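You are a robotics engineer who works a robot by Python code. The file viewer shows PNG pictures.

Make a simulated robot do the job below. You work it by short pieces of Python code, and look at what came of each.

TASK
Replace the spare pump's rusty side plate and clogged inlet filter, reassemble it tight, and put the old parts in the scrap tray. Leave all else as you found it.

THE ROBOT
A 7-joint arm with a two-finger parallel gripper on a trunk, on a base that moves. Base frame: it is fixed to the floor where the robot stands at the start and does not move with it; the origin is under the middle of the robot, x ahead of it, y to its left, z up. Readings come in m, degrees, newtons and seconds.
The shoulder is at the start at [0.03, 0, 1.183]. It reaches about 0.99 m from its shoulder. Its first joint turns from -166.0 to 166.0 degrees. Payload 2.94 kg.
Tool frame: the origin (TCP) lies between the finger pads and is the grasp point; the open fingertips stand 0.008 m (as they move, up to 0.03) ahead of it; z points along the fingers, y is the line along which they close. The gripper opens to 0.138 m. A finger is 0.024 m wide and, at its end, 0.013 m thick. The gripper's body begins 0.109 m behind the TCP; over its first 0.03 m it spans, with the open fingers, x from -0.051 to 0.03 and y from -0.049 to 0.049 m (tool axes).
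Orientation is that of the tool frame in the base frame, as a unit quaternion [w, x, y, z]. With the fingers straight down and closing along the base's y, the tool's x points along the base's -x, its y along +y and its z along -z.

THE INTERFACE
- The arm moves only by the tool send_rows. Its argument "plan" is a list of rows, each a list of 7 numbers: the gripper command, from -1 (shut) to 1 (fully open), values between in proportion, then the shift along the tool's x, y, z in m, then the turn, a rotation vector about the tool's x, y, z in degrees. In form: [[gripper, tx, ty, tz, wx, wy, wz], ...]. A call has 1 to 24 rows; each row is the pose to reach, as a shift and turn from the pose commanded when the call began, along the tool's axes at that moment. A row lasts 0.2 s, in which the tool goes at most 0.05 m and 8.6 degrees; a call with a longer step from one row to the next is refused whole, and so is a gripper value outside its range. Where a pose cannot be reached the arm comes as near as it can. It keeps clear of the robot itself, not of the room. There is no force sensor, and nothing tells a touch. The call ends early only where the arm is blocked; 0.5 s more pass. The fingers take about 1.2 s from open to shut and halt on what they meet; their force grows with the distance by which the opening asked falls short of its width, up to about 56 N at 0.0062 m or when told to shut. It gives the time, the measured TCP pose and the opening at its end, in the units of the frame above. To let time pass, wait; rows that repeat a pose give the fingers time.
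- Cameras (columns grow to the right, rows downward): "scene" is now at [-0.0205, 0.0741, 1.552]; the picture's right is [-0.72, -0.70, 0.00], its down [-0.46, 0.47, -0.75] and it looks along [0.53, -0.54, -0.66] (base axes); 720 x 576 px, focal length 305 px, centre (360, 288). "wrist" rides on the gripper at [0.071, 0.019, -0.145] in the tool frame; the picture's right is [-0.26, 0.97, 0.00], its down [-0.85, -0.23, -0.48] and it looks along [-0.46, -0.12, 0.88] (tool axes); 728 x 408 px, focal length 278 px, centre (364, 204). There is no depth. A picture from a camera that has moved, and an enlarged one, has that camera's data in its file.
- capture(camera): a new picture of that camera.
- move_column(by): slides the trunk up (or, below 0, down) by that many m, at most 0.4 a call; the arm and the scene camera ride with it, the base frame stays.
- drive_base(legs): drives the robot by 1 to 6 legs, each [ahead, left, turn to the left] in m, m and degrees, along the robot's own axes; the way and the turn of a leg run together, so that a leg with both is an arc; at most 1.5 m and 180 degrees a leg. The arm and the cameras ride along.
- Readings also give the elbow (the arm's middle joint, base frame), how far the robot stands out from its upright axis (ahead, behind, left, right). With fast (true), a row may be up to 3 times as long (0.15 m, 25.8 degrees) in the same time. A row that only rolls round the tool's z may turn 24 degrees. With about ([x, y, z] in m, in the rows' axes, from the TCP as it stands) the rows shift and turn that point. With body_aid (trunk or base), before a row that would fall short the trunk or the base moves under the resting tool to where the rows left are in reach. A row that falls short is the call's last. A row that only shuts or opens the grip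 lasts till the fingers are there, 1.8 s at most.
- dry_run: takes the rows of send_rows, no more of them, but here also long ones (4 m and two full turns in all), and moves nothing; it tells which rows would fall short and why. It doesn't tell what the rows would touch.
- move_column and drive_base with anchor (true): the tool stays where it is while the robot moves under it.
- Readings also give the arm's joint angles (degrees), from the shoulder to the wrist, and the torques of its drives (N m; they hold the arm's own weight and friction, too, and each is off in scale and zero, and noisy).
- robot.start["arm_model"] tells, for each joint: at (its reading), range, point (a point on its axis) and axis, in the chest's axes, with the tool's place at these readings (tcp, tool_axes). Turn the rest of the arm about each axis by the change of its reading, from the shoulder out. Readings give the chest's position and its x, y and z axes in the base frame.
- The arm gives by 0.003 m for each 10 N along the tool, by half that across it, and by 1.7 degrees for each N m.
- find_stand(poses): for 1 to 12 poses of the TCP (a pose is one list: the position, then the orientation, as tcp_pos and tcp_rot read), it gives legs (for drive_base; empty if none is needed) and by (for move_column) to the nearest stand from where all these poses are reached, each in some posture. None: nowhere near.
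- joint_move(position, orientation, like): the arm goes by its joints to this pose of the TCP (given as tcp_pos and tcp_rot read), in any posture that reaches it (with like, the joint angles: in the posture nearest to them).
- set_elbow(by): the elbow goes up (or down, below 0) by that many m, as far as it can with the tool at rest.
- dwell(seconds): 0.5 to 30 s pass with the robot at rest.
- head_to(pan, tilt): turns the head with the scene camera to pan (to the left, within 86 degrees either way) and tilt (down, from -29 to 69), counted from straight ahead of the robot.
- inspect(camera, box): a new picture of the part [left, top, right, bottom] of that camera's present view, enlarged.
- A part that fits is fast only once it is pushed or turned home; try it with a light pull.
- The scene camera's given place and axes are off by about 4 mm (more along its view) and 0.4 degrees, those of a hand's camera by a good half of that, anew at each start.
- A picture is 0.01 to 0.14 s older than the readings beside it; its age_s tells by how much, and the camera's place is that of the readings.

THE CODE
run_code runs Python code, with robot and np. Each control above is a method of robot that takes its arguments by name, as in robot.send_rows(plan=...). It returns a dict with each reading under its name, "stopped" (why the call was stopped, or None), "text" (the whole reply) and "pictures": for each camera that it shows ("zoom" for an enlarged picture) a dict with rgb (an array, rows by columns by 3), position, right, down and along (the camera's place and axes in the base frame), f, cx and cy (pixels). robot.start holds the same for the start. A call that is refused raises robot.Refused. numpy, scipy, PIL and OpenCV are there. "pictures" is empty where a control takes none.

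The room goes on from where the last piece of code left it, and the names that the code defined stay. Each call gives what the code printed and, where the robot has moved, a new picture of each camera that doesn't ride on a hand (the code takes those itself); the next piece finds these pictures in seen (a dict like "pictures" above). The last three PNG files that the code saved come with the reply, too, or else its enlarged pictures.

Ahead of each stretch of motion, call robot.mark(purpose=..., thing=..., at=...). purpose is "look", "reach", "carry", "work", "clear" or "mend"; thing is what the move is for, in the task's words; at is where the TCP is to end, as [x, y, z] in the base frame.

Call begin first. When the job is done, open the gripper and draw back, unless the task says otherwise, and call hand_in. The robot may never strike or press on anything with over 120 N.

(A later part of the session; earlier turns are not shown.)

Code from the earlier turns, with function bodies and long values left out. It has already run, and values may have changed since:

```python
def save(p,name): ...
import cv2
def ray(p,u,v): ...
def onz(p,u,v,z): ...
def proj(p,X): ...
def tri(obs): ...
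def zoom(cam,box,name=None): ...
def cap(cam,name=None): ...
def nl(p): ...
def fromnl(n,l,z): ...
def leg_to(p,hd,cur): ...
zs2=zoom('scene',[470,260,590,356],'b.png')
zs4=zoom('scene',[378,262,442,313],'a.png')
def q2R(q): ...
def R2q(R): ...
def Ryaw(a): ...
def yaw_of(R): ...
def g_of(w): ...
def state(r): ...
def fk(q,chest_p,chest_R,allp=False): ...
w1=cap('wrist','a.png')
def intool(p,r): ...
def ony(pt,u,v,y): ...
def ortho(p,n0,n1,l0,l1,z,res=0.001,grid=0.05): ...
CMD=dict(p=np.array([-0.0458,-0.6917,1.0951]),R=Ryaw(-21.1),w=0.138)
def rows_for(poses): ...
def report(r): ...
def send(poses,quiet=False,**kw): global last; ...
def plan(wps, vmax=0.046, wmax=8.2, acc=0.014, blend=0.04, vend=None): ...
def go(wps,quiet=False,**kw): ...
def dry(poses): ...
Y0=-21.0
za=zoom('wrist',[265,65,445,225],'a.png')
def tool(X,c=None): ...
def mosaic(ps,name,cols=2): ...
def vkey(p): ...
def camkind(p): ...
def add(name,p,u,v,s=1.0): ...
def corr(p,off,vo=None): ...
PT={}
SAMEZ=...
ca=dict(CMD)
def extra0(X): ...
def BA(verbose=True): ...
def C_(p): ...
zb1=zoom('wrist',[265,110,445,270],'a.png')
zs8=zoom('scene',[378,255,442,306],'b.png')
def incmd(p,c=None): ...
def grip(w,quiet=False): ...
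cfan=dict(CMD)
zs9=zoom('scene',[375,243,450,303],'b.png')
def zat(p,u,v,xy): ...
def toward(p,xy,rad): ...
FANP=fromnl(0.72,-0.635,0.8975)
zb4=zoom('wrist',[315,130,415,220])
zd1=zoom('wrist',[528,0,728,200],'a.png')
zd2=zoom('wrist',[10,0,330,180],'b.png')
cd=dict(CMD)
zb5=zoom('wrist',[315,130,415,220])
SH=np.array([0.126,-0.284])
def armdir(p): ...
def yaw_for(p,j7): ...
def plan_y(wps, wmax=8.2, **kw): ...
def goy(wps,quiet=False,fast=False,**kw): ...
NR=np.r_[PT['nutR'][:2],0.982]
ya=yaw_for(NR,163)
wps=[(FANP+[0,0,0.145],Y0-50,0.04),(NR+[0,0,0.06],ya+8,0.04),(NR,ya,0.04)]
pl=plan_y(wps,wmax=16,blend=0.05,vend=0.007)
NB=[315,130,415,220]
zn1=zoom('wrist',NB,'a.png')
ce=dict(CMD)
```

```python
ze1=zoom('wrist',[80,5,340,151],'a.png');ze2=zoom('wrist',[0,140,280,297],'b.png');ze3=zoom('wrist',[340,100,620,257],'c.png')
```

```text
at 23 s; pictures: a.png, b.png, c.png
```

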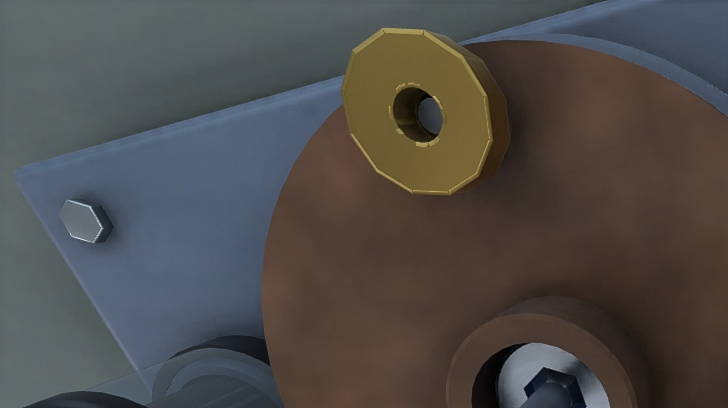

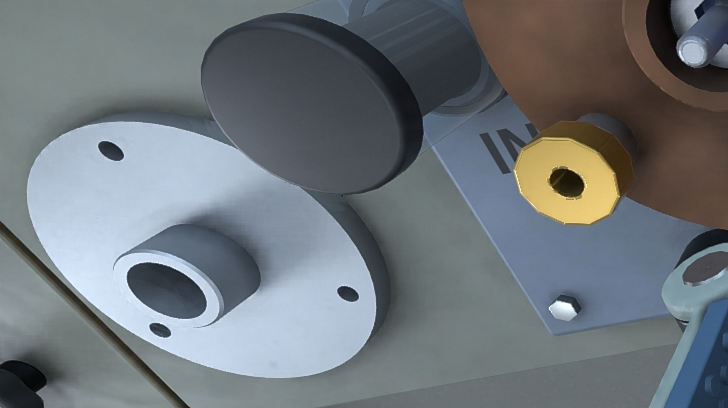

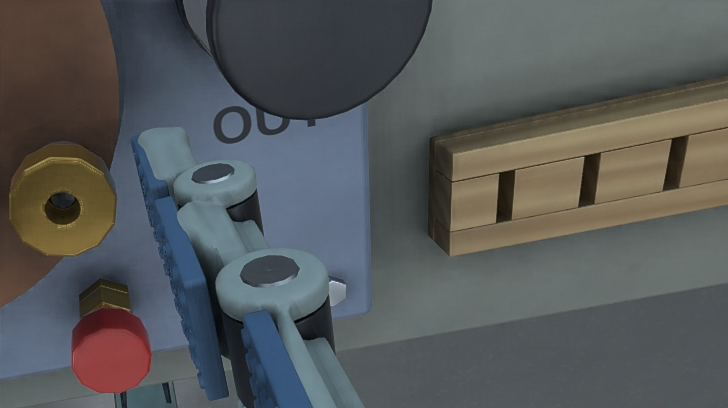

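```python
for k,p,u,v,sg in [('nutB',ze1,417,113,1.2),('boltBL',ze1,80,219,1.2),('nutL',ze2,566.5,183,1.2),('boltFL',ze2,563,311,1.2),('h1',ze2,111,151,1.2),('h2',ze2,348,294,1.2),('h3',ze2,160,330,1.2),('hub',ze2,167,289,1.5),
  ('bowl',ze2,306,108,4),('shaft',ze2,691,55,2),('shaft',zs9,335,375,2.5),('r1',ze3,450,256,1.5),('r4',ze3,454,153,1.5),('red',ze3,111,357,2.5),('nutR',zn1,360,228,2)]: add(k,p,u,v,sg)
s=BA(['nutL','nutR','nutB','fan','shaft','bowl','h1','h2','h3','hub','filt','tipRn','pb'])
print('nut in tool',tool(PT['nutR']))
for p,c in ((za,ca),(zb1,cfan),(zd1,cd),(zn1,ce)):
    t=incmd(C_(p),c);print(t['position'],t['right'],t['along'])
print([tool(PT[k],ca) for k in('tipRn','tipRf','tipLn')])
```

```text
cost 33.44681799674079 n 319
s [ 0.4 -1.5 -4.9] [0.21 0.35 0.18] sd [1.7 2.3 2.5] [0.14 0.12 0.1 ]
w [0.5 0.7 4. ] [-0.16 -0.04 -0.17] sd [0.4 1.2 2.3] [0.08 0.06 0.09]
bowl [ 0.59   -0.4269  0.9492] sd [0.9 0.7 2.7] res [1.7 1.5 3.5 5.1]
fan [ 0.5476 -0.5369  0.9861] sd [0.7 0.6 2.8] res [0.5 1.6 4.9 1.7]
filt [ 0.339  -0.9321  0.9073] sd [0.9 1.9 3.1] res [0.1 0.1]
h1 [ 0.6388 -0.2521  0.8624] sd [0.8 0.9 2.6] res [0.2 0.5 0.8 0.7 0.5]
h2 [ 0.5395 -0.2673  0.8625] sd [0.8 0.8 2.6] res [0.3 0.1 0.9 0.2]
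h3 [ 0.5758 -0.1738  0.8624] sd [0.9 1.  2.7] res [0.2 0.2 0.1]
hub [ 0.5851 -0.2312  0.8817] sd [0.9 0.9 2.7] res [0.5 1.4 0.7]
nutB [ 0.6017 -0.5579  0.9628] sd [0.5 0.4 2.6] res [0.2 0.7 0.4 0.6 0. ]
nutL [ 0.5385 -0.4796  0.9628] sd [0.5 0.5 2.6] res [0.4 0.4 0.4 0.3 0.1]
nutR [ 0.5023 -0.5733  0.9628] sd [0.4 0.4 2.6] res [0.5 0.7 0.5 0.3 0.4]
pb [ 0.4762 -0.3485  0.8554] sd [1.6 1.1 3.3] res [0.2 0.8 0.6]
shaft [ 0.5472 -0.5362  0.9737] sd [0.6 1.  3. ] res [0.1 0.1]
tipRn [ 0.5333 -0.5508  1.0274] sd [0.7 0.8 3.1] res [1.4 0.8]
nut in tool [0.0017 0.0001 0.0192]
[ 0.069   0.0202 -0.1421] [-0.2633  0.9647  0.0034] [-0.459  -0.1284  0.8791]
[ 0.0702  0.0188 -0.1424] [-0.2619  0.9651  0.0014] [-0.4608 -0.1263  0.8785]
[ 0.0686  0.0197 -0.1419] [-0.2612  0.9653  0.0022] [-0.4617 -0.127   0.8779]
[ 0.0703  0.0192 -0.1417] [-0.2623  0.965   0.0034] [-0.4632 -0.129   0.8768]
[array([ 0.0117, -0.0233,  0.0276]), array([-0.0123, -0.0231,  0.0275]), array([0.0116, 0.0243, 0.0276])]
at 23 s; pictures: none, as the robot has not moved
```

```python
ST={k:PT['nut'+k][:2].copy() for k in 'RLB'}
def ease(total,step=23.5,ramp=(0.4,0.8)):
    n=max(1,int(np.ceil(abs(total)/step-2*sum(ramp)))) if abs(total)>2*sum(ramp)*step else 0
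    v=np.array(list(ramp)+[1]*n+list(ramp[::-1]));return np.cumsum(v)/v.sum()
def roll(da,dz=0,w=None,quiet=False,step=23.5,pre=[],post=[]):
    f=ease(da,step);y0=CMD['yaw'];p0=CMD['p'].copy();w=CMD['w'] if w is None else w
    poses=[(p0+[0,0,dz*x],Ryaw(y0+da*x),w) for x in f]
    r=send(poses,quiet);CMD['yaw']=y0+da;return r
NR=np.r_[ST['R'],0.982]
robot.mark(purpose='work',thing='right thumb nut',at=NR.tolist())
r=send([(NR,CMD['R'],0.033),(NR,CMD['R'],0)])
zn2=zoom('wrist',NB)
try:
    r=roll(300,0.002)
except robot.Refused as e:
    print('refused',e); r=roll(300,0)
zn3=zoom('wrist',NB);mosaic([zn2,zn3],'a.png',1);zs11=zoom('scene',[395,262,459,313],'b.png');wf=cap('wrist','c.png');cf=dict(CMD)
```

```text
t 23.4 stop None cmd [ 0.5023 -0.5733  0.982 ] yaw 161.4 err mm [ 1.  -0.  -0.3] deg [ 0.1  0.1 -0.1] w 0.0265
   q [-9.8, 33.5, -33.6, 106.4, 24.3, 47.6, 141.4] tau [0.96, -16.12, -1.28, -5.87, 0.09, 0.07, -0.01]
t 26.8 stop None cmd [ 0.5023 -0.5733  0.984 ] yaw 101.4 err mm [0.7 2.  0.3] deg [-0.2 -0.   0.1] w 0.0265
   q [45.5, 34.3, 37.3, 106.7, -27.4, 48.1, -116.8] tau [1.47, -17.55, 4.8, -8.18, -0.43, -0.81, -0.03]
at 27 s; pictures: scene, a.png, b.png, c.png
```

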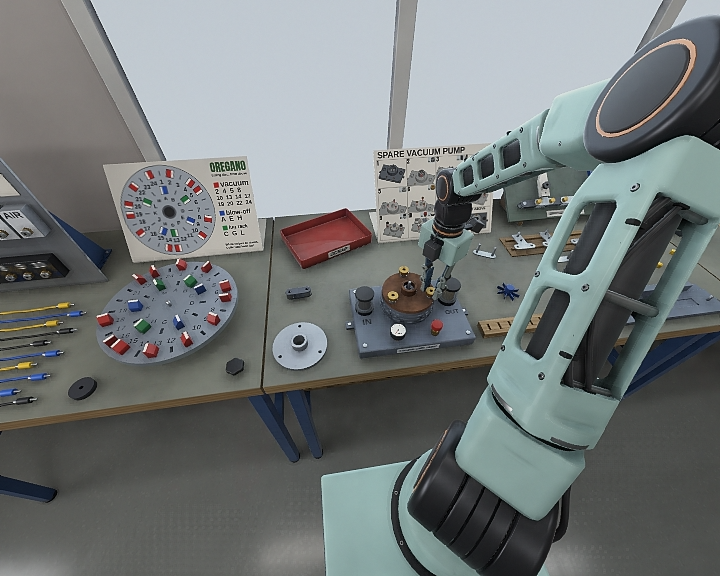

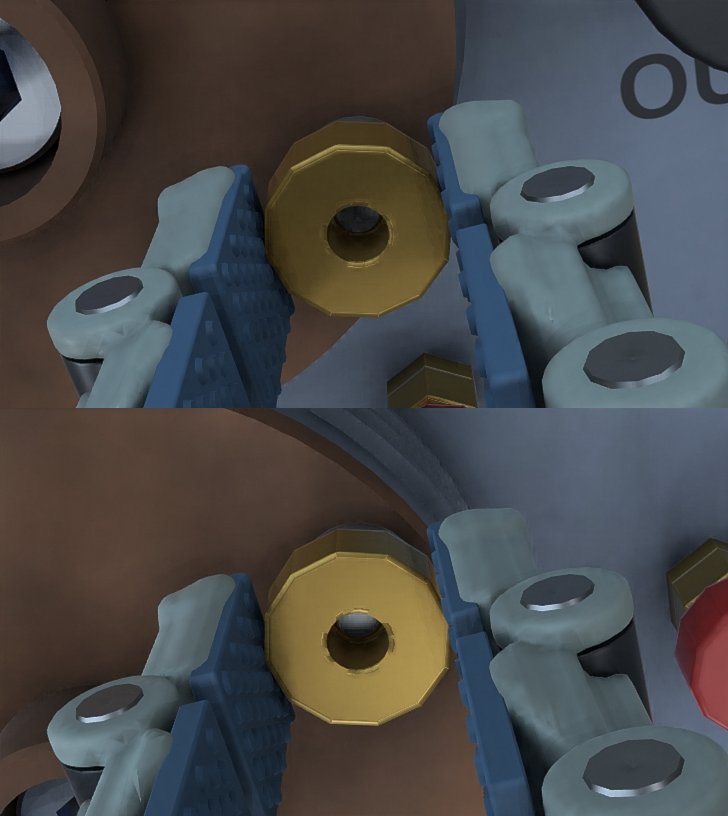

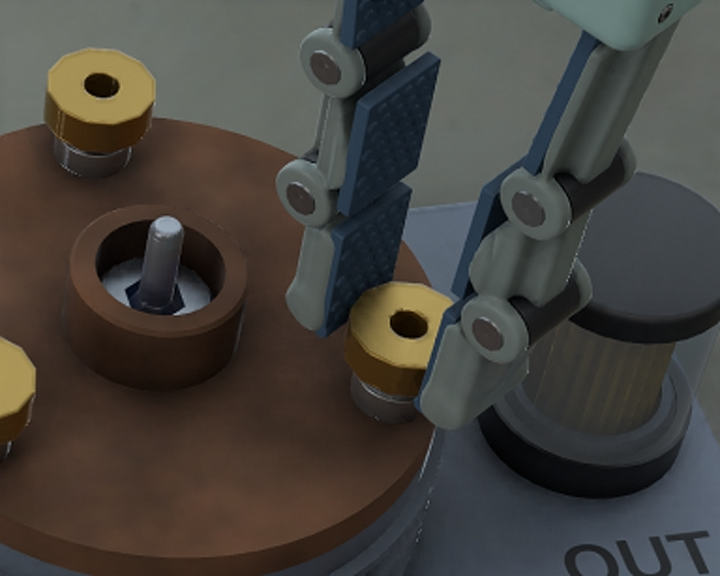

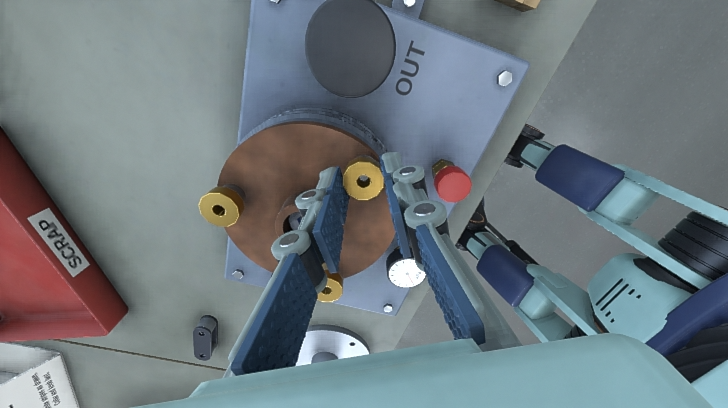

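```python
def crop(p,u,v,r=70,k=5):
    im=p['rgb'];M=np.array([[k,0,(r-u)*k],[0,k,(r-v)*k]],float)
    return cv2.warpAffine(im,M,(2*r*k,2*r*k),flags=cv2.INTER_CUBIC)
def darkc(p,u,v,r=28,th=None):
    g=p['rgb'][v-r:v+r,u-r:u+r].astype(float).sum(2);th=th or 0.5*(np.percentile(g,5)+np.percentile(g,80));m=g<th
    yy,xx=np.nonzero(m);return xx.mean()+u-r+.5,yy.mean()+v-r+.5,m.sum()
for p,u,v in ((zs4,600,326),(zs11,408,324),(zs4,293,85),(zs11,101,85),(zs8,600,406),(zs9,541,461)):
    c=darkc(p,u,v,24);print(c,(c[0]-p['cx'])/p['f']*3432,(c[1]-p['cy'])/p['f']*3432)
mosaic([crop(zn2,358,234,60,5),crop(zn3,358,234,60,5)],'a.png')
mosaic([crop(zs4,590,360,80,4),crop(zs11,399,360,80,4)],'b.png')
```

```text
(np.float64(599.5545023696683), np.float64(327.5829383886256), np.int64(844)) 801.9143075606542 33.97699835394834
(np.float64(408.79216152019), np.float64(324.74228028503563), np.int64(842)) 802.4518727312511 31.13683678210168
(np.float64(292.97205882352944), np.float64(85.4279411764706), np.int64(680)) 495.3854529751073 -208.1356714683776
(np.float64(101.40043923865301), np.float64(85.50439238653001), np.int64(683)) 495.1138808678719 -208.05923362157813
(np.float64(599.9970131421744), np.float64(406.43189964157705), np.int64(837)) 802.3567409846596 34.02595104873638
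(np.float64(540.7722772277227), np.float64(460.87953795379536), np.int64(606)) 802.3140978579628 33.8367384464788
at 27 s; pictures: a.png, b.png
```

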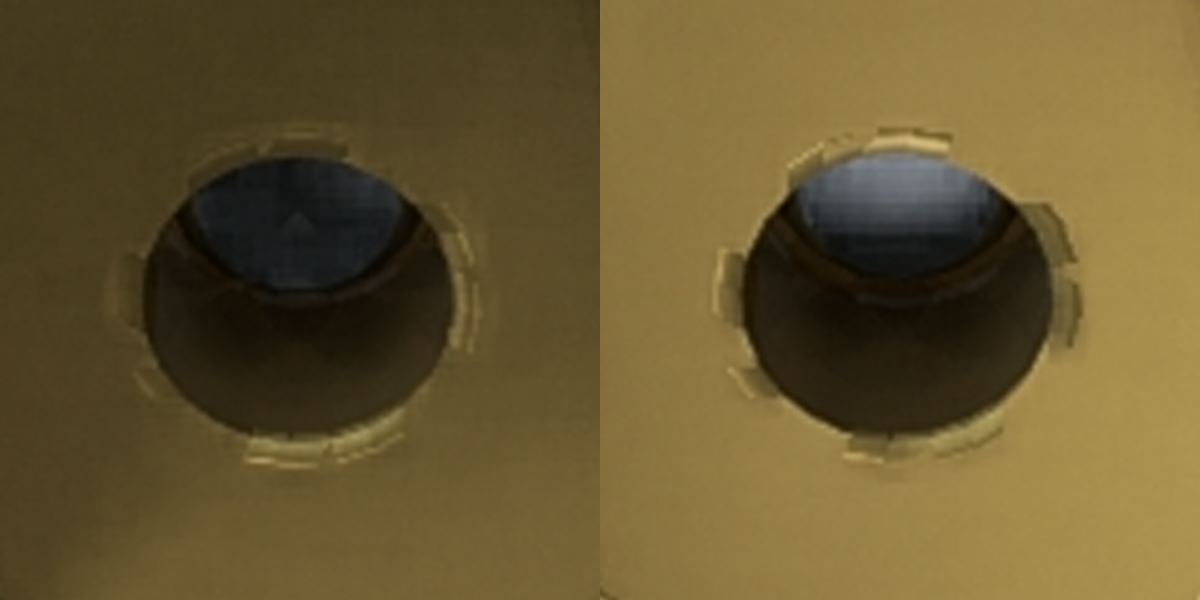

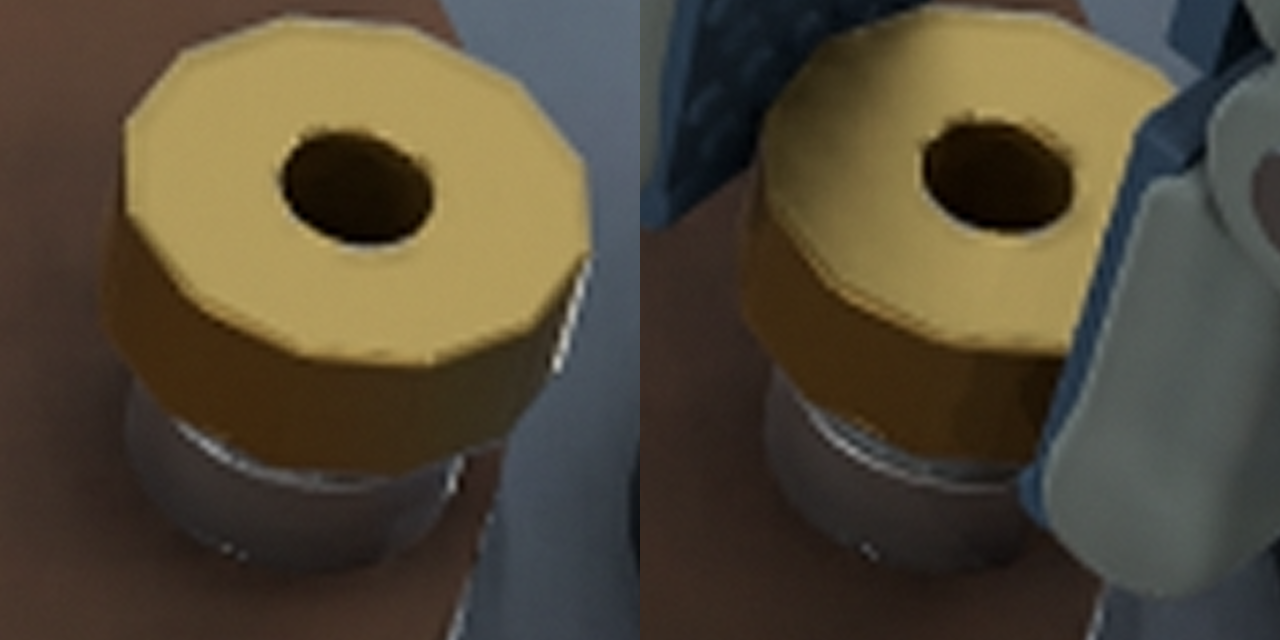

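```python
def regrip(yaw,z,wopen=0.036,xy=None,quiet=True):
    y0=CMD['yaw'];p0=CMD['p'].copy();da=yaw-y0;f=ease(da);p1=np.r_[p0[:2] if xy is None else xy,z]
    poses=[(p0,CMD['R'],wopen)]+[(p0+(p1-p0)*x,Ryaw(y0+da*x),wopen) for x in f]
    poses+=[(poses[-1][0],poses[-1][1],0)]
    r=send(poses,quiet);CMD['yaw']=yaw;return r
def nutrise(k,name=None):
    ref=dict(R=(802.3,33.9),B=(495.2,-208.1),L=(370.5,81.4))[k]
    u0=360+ref[0]/3432*305.1;v0=288+ref[1]/3432*305.1
    z=zoom('scene',[u0-32,v0-25,u0+32,v0+26],name)
    u=int(z['cx']+ref[0]*z['f']/3432);v=int(z['cy']+ref[1]*z['f']/3432)-8
    c=darkc(z,u,v,24);dv=(c[1]-z['cy'])/z['f']*3432-ref[1]
    print('nut',k,'rise mm %.2f'%(-dv*0.335),'area',c[2]);return z
r=regrip(-203.6,0.983,quiet=False)
zn4=zoom('wrist',NB)
r=roll(310,0.0028)
zn5=zoom('wrist',NB);mosaic([crop(zn4,358,234,60,5),crop(zn5,358,234,60,5)],'a.png');z=nutrise('R','b.png')
```

```text
t 31.5 stop None cmd [ 0.5023 -0.5733  0.983 ] yaw 156.4 err mm [ 0.9 -0.3 -0.3] deg [ 0.1 -0.  -0.2] w 0.026
   q [-10.2, 33.6, -34.3, 106.4, 25.1, 47.7, 145.7] tau [0.06, -15.87, -2.36, -6.04, -0.06, -0.14, 0.03]
t 34.9 stop None cmd [ 0.5023 -0.5733  0.9858] yaw 106.4 err mm [-0.7 -0.5 -1.4] deg [ 0.1 -0.1  0.4] w 0.026
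   q [46.8, 34.8, 39.1, 106.4, -28.5, 48.8, -121.3] tau [1.24, -17.5, 4.75, -8.8, -0.4, -0.91, 0.03]
nut R rise mm 2.07 area 856
at 35 s; pictures: scene, a.png, b.png
```

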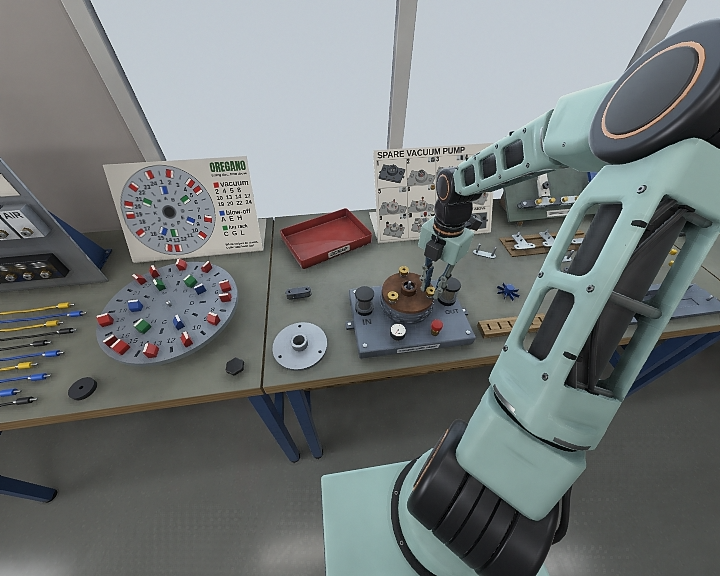

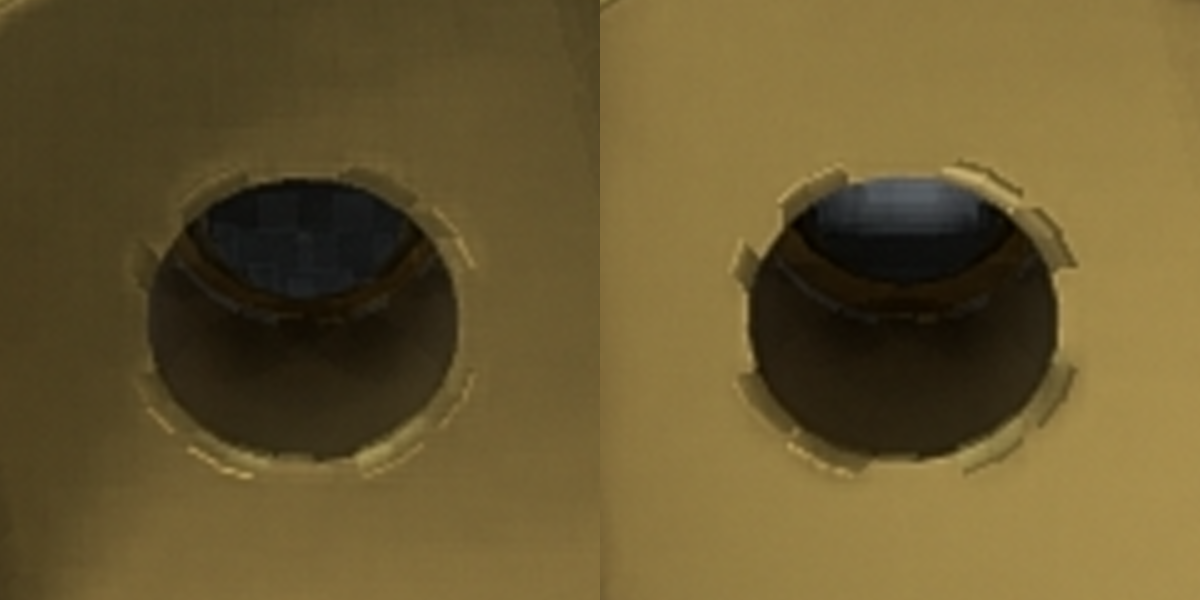

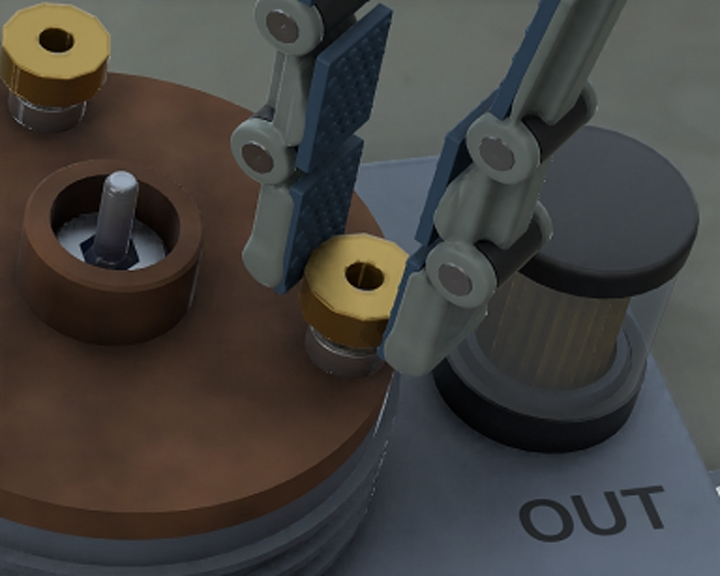

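```python
r=regrip(-203.6,0.984)
zn6=zoom('wrist',NB)
r=roll(310,0.003)
zn7=zoom('wrist',NB);mosaic([crop(zn6,358,234,60,5),crop(zn7,358,234,60,5)],'a.png');z=nutrise('R','b.png')
```

```text
t 42.8 stop None cmd [ 0.5023 -0.5733  0.987 ] yaw 106.4 err mm [-0.   0.4 -3.1] deg [-0. -0.  0.] w 0.0269
   q [45.8, 34.1, 37.7, 106.5, -27.3, 48.6, -121.8] tau [0.72, -17.83, 4.8, -8.77, -0.16, -0.32, 0.04]
nut R rise mm 3.63 area 857
at 43 s; pictures: scene, a.png, b.png
```

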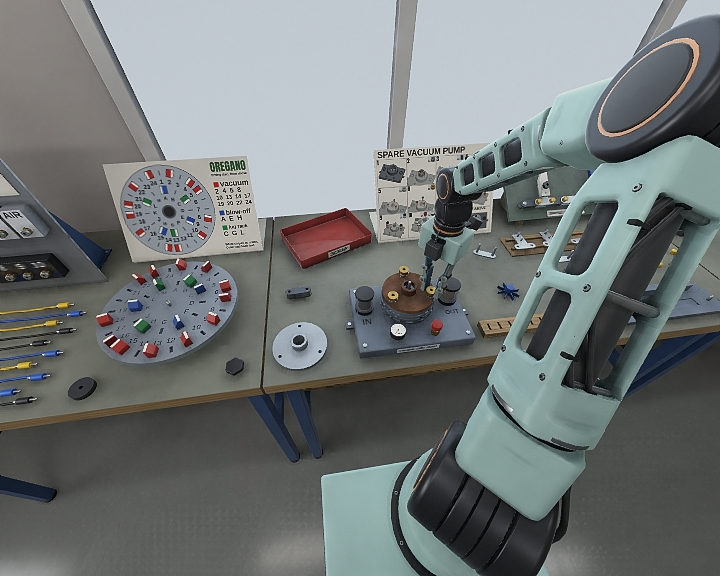

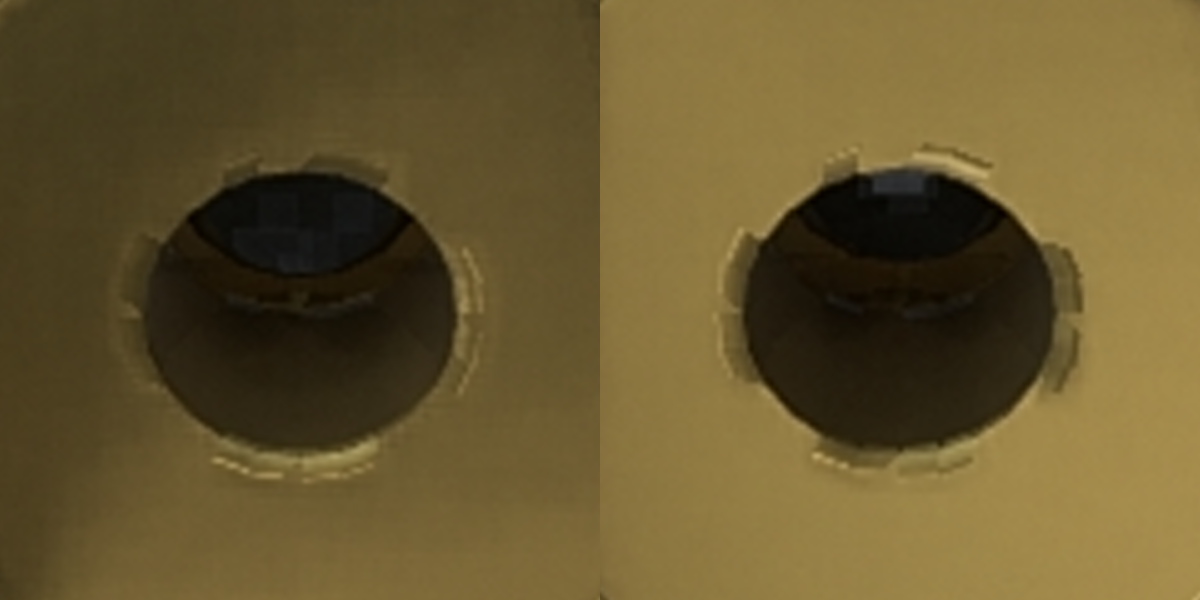

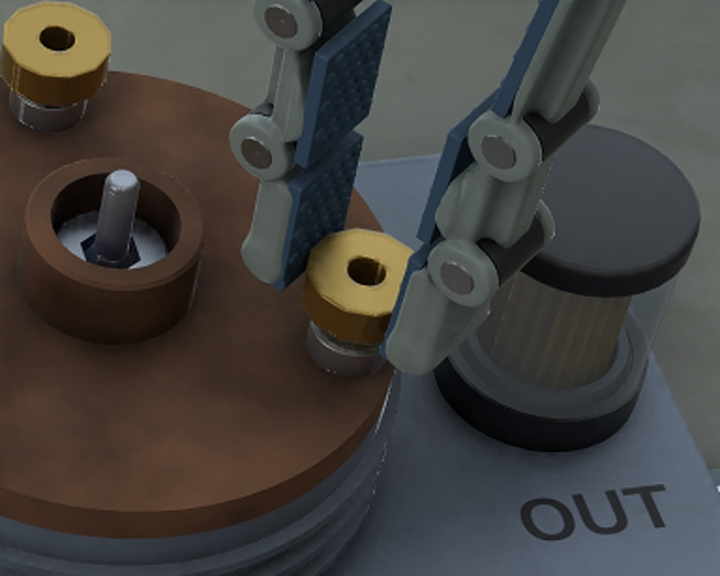

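```python
p0=CMD['p'].copy()
r=send([(p0+[0,0,0.002],CMD['R'],0),(p0+[0,0,0.004],CMD['R'],0)])
zn8=zoom('wrist',NB);mosaic([crop(zn7,358,234,60,5),crop(zn8,358,234,60,5)],'a.png');z=nutrise('R','b.png')
```

```text
t 43.4 stop None cmd [ 0.5023 -0.5733  0.991 ] yaw 106.4 err mm [ 0.1  0.4 -7. ] deg [-0. -0.  0.] w 0.0269
   q [45.8, 34.0, 37.8, 106.6, -27.2, 48.6, -121.9] tau [0.54, -23.49, 6.29, -11.08, 0.13, -0.09, -0.03]
nut R rise mm 3.64 area 860
at 43 s; pictures: scene, a.png, b.png
```

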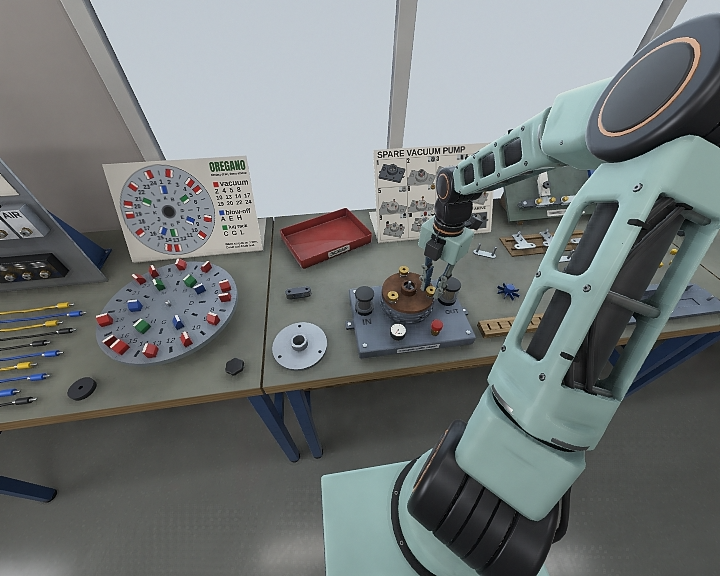

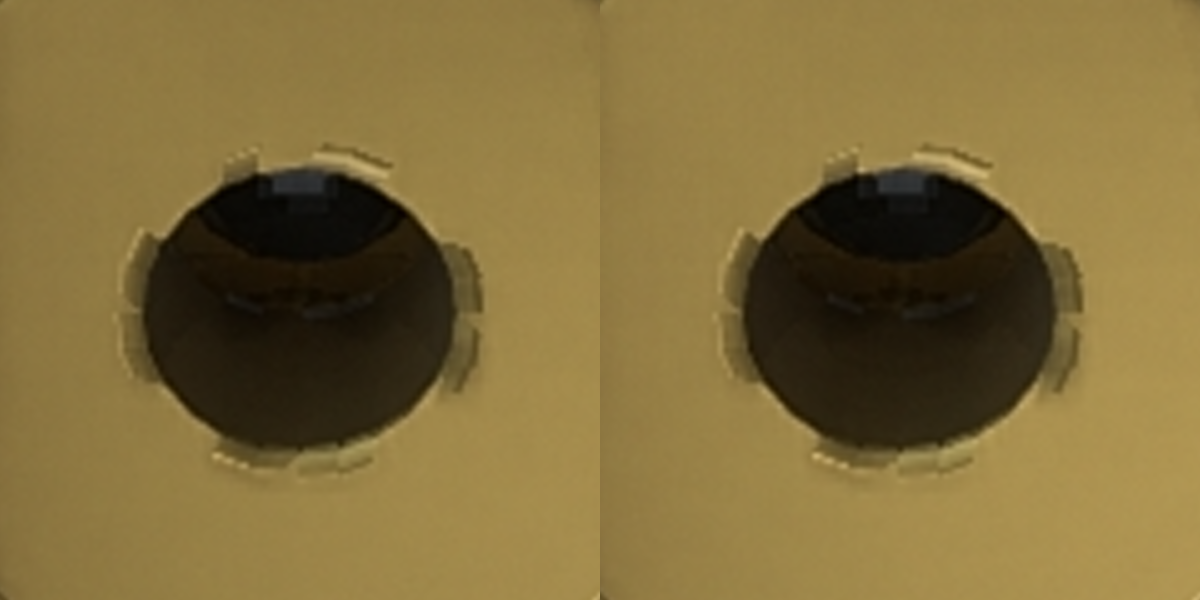

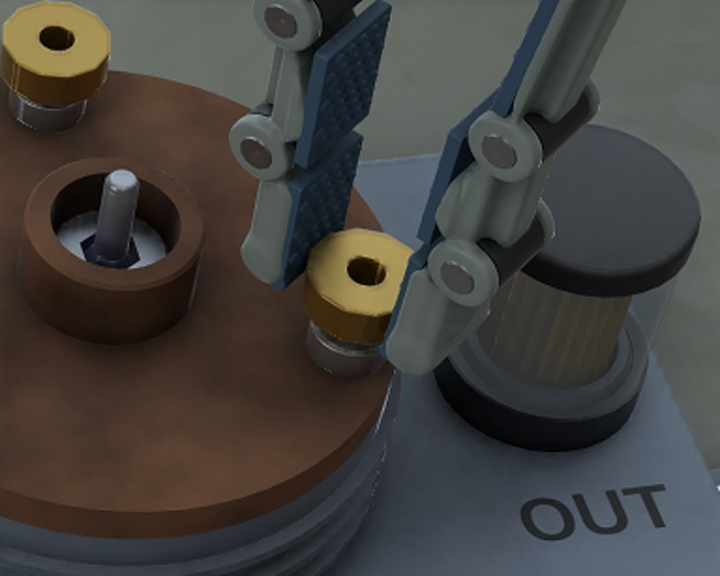

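```python
r=send([(np.r_[ST['R'],0.9852],CMD['R'],0)],quiet=True)
r=regrip(-203.6,0.985)
zn6=zoom('wrist',NB)
r=roll(310,0.0035)
zn7=zoom('wrist',NB);mosaic([crop(zn6,358,234,60,5),crop(zn7,358,234,60,5)],'a.png');z=nutrise('R','b.png')
```

```text
t 51.9 stop None cmd [ 0.5023 -0.5733  0.9885] yaw 106.4 err mm [ 0.3 -0.5 -2. ] deg [0.1 0.1 0.1] w 0.0259
   q [46.2, 34.3, 38.2, 106.2, -27.5, 49.1, -121.9] tau [0.45, -18.77, 4.39, -8.22, -0.22, -0.23, 0.02]
nut R rise mm 4.64 area 848
at 52 s; pictures: scene, a.png, b.png
```

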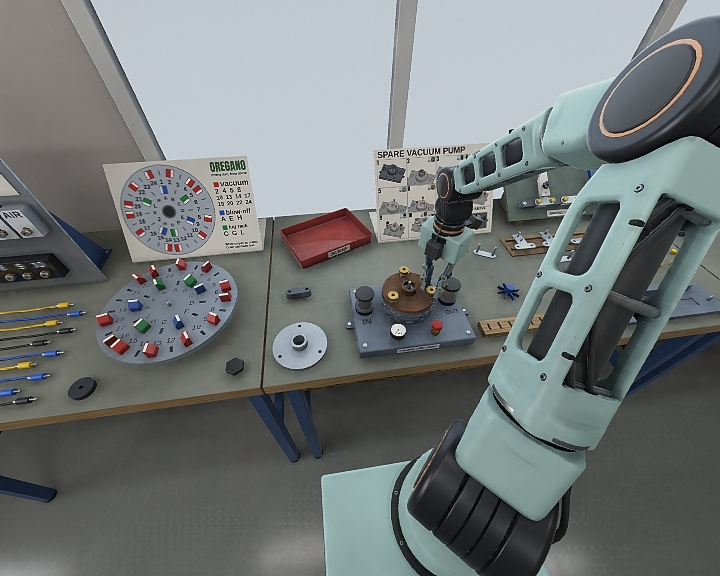

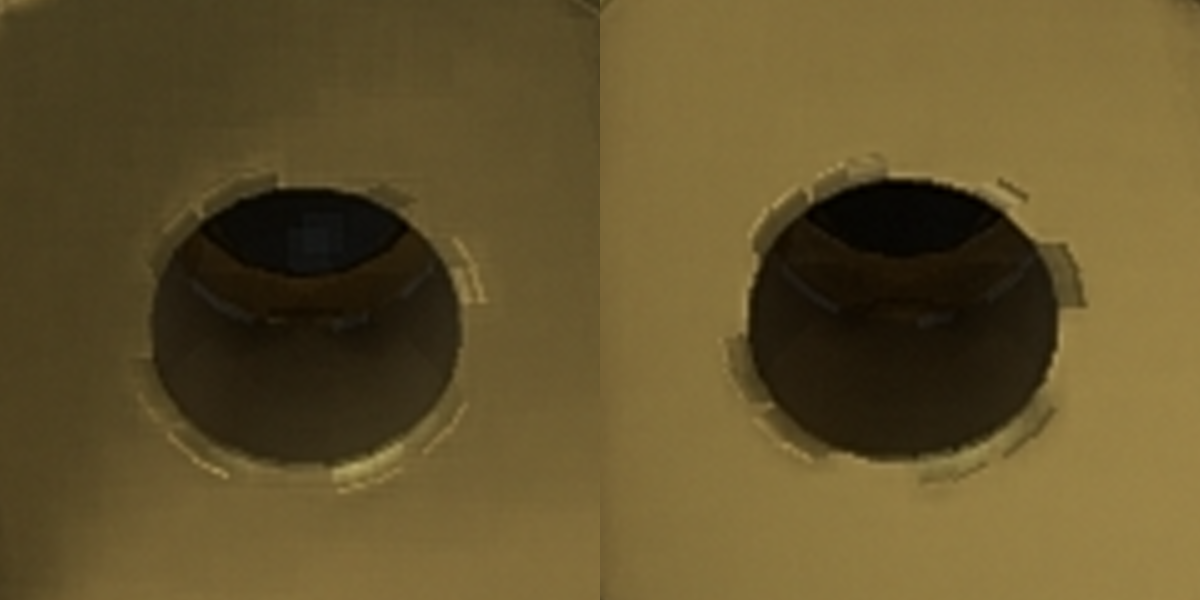

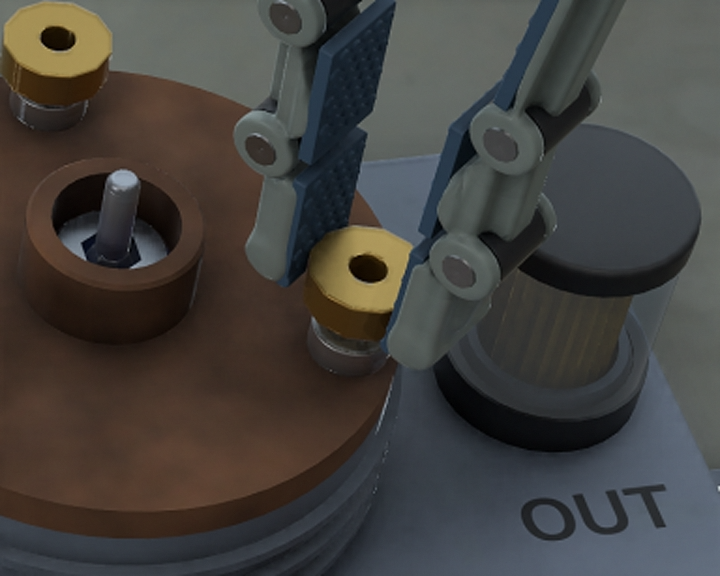

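```python
r=regrip(-203.6,0.986)
zn6=zoom('wrist',NB)
r=roll(310,0.0035)
zn7=zoom('wrist',NB);mosaic([crop(zn6,358,234,60,5),crop(zn7,358,234,60,5)],'a.png');z=nutrise('R','b.png')
```

```text
t 59.8 stop None cmd [ 0.5023 -0.5733  0.9895] yaw 106.4 err mm [ 0.5 -0.3 -0.6] deg [-0.1 -0.1 -0.1] w 0.0271
   q [45.5, 33.7, 37.4, 106.3, -26.7, 49.0, -122.2] tau [0.89, -15.38, 3.58, -5.82, 0.0, 0.03, -0.03]
nut R rise mm 7.01 area 773
at 60 s; pictures: scene, a.png, b.png
```

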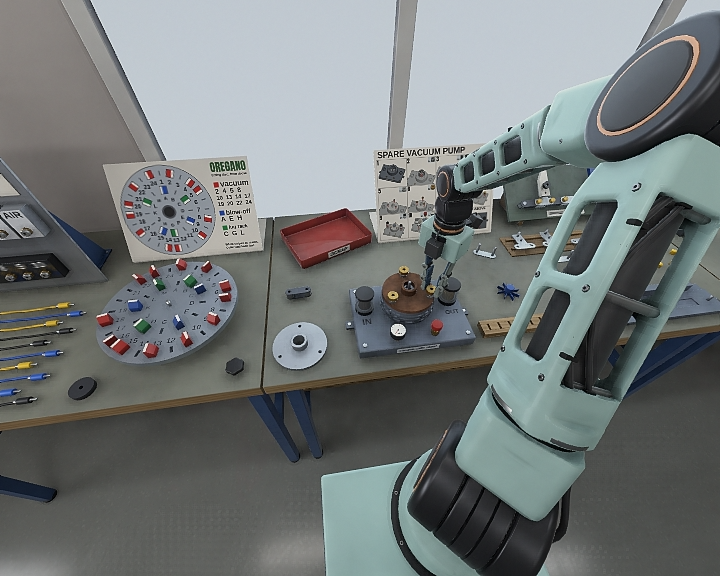

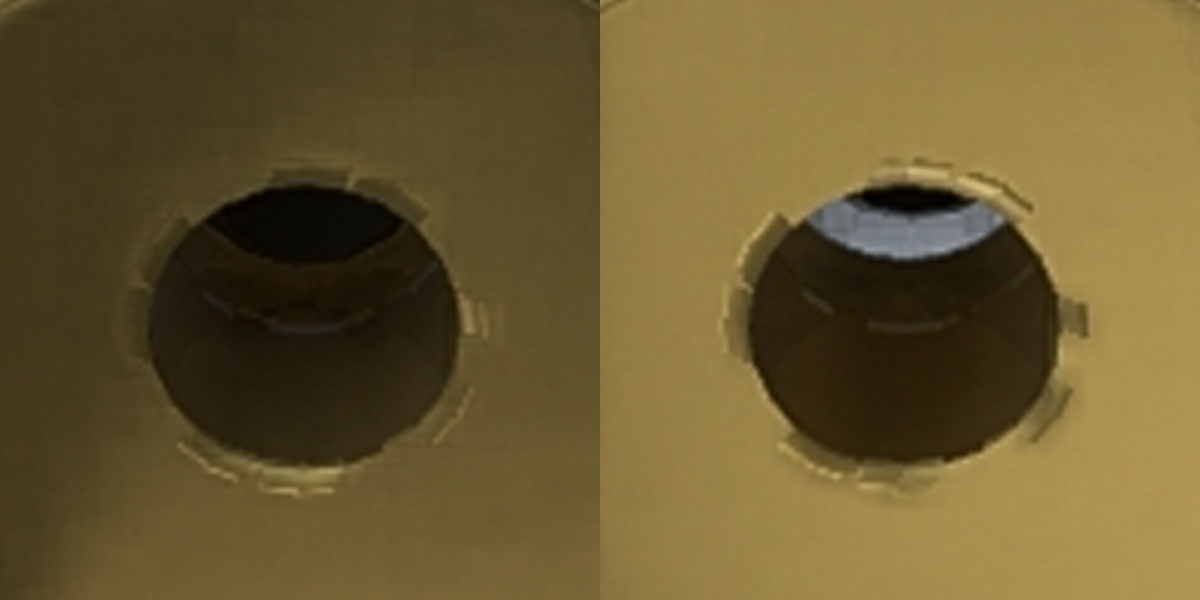

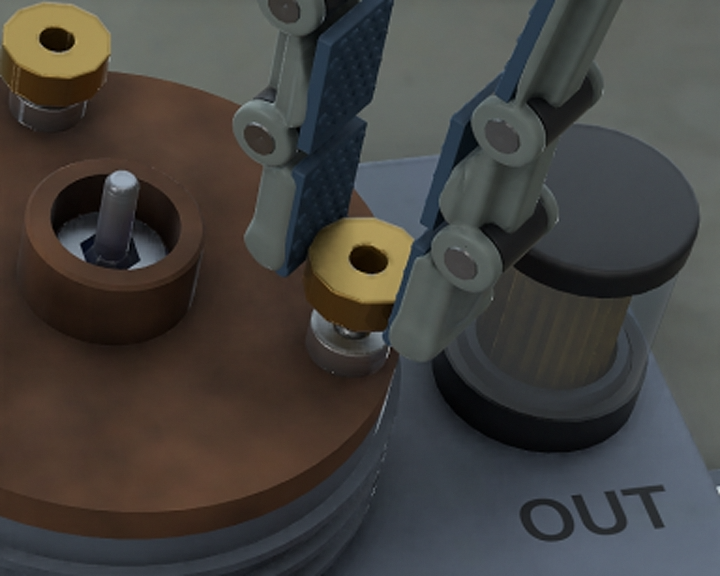

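```python
ZT=0.854
NP={k:fromnl(n,-0.09,0.8825) for k,n in zip('RBL',(0.825,0.78,0.735))}
p0=CMD['p'].copy()
wps=[(p0+[0,0,0.055],100,0),(NP['R']+[0,0,0.15],5,0),(NP['R'],Y0,0)]
pl=plan_y(wps,wmax=16,blend=[0.035,0.08],vend=0.006)
for p,R,w in pl: print(nl(p),round(yaw_of(R),1))
dry(pl)
robot.mark(purpose='carry',thing='right thumb nut',at=NP['R'].tolist())
r=goy(wps,wmax=16,blend=[0.035,0.08],vend=0.006,fast=True)
zn9=zoom('wrist',NB,'a.png');wg=cap('wrist','c.png');cg=dict(CMD);zs12=zoom('scene',[395,262,459,313],'b.png')
```

```text
[ 0.6725 -0.3587  0.9966] 105.6
[ 0.6725 -0.3587  1.0177] 103.1
[ 0.6812 -0.3435  1.0415] 95.5
[ 0.703  -0.3049  1.0421] 81.0
[ 0.7257 -0.265   1.0403] 66.9
[ 0.7484 -0.225   1.0385] 52.7
[ 0.771  -0.185   1.0367] 38.6
[ 0.7937 -0.1451  1.0341] 24.2
[ 0.8119 -0.1129  1.0199] 8.7
[ 0.8225 -0.0943  0.9905] -1.5
[ 0.8249 -0.09    0.958 ] -7.9
[ 0.8249 -0.09    0.9309] -12.6
[ 0.8249 -0.09    0.9098] -16.3
[ 0.8249 -0.09    0.8947] -18.9
[ 0.8249 -0.09    0.8856] -20.5
[ 0.8249 -0.09    0.8825] -21.0
every row is in reach
t 63.2 stop None cmd [ 0.7399 -0.3758  0.8825] yaw -21.0 err mm [0.2 0.2 4.7] deg [0.  0.1 0. ] w 0.0271
   q [-7.0, 58.6, 9.9, 69.5, -10.7, 52.9, 18.6] tau [-0.42, -18.04, 1.77, -4.92, 0.32, -0.66, 0.06]
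at 63 s; pictures: scene, a.png, c.png, b.png
```

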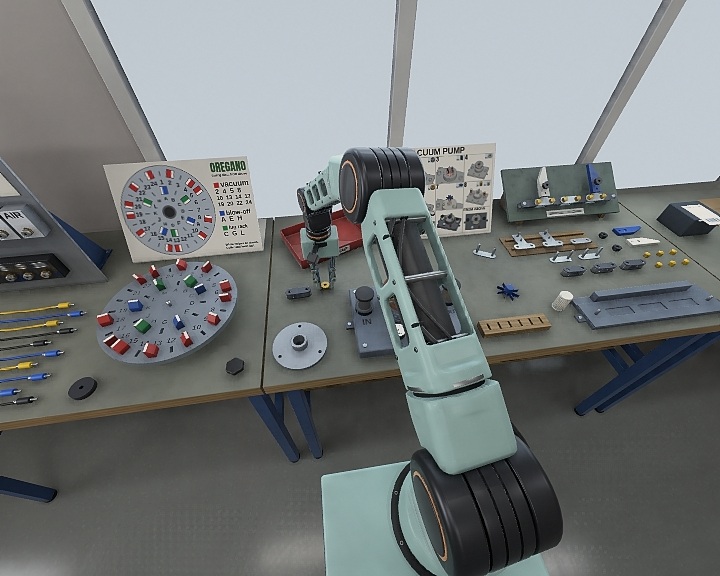

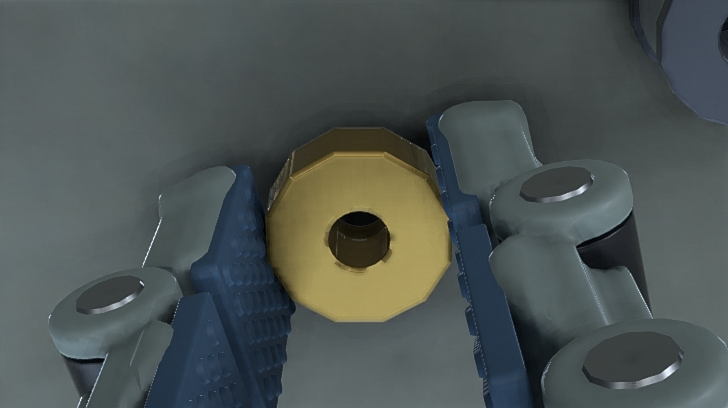

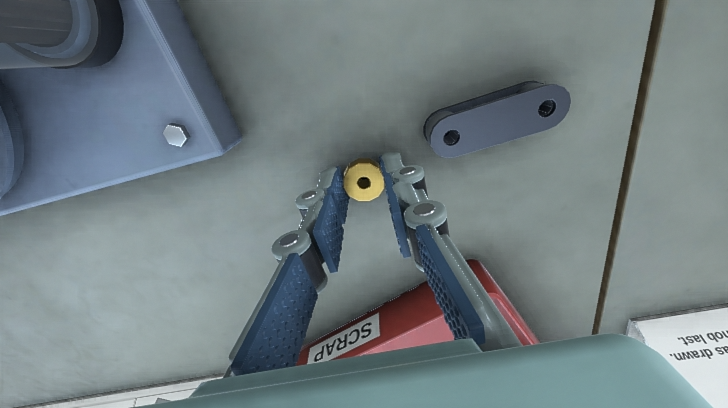

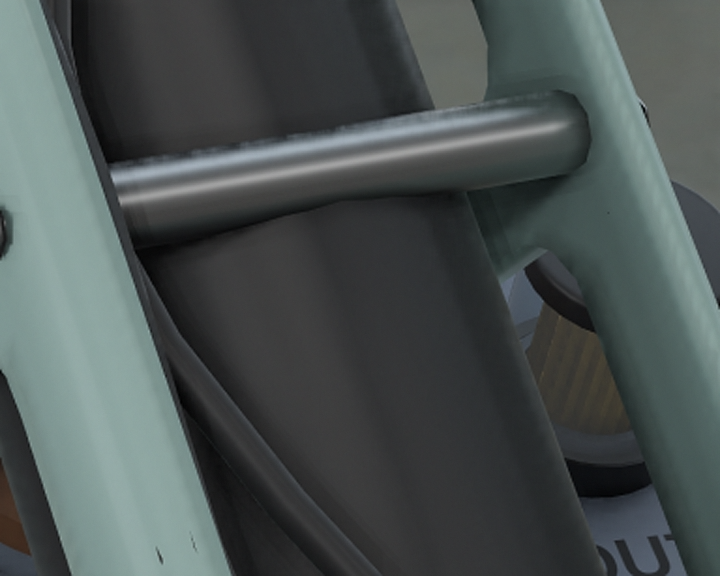

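```python
zg1=zoom('wrist',[400,60,600,172]);zg2=zoom('wrist',[100,80,300,192])
robot.mark(purpose='clear',thing='right thumb nut',at=(NP['R']+[0,0,0.12]).tolist())
p1=NP['R'].copy();p1[2]=0.8874
r=send([(p1,CMD['R'],0),(p1,CMD['R'],0.038)])
zn10=zoom('wrist',NB);mosaic([zn9,zn10],'a.png',1);save(zg1,'b.png');save(zg2,'c.png')
```

```text
t 63.9 stop None cmd [ 0.7399 -0.3758  0.8874] yaw -21.0 err mm [ 0.4 -0.4 -1. ] deg [-0.1  0.1 -0.1] w 0.0376
   q [-7.1, 58.3, 9.9, 69.6, -10.6, 53.0, 18.7] tau [0.8, -23.62, 2.16, -7.12, 0.11, 0.03, -0.08]
at 64 s; pictures: scene, a.png, b.png, c.png
```

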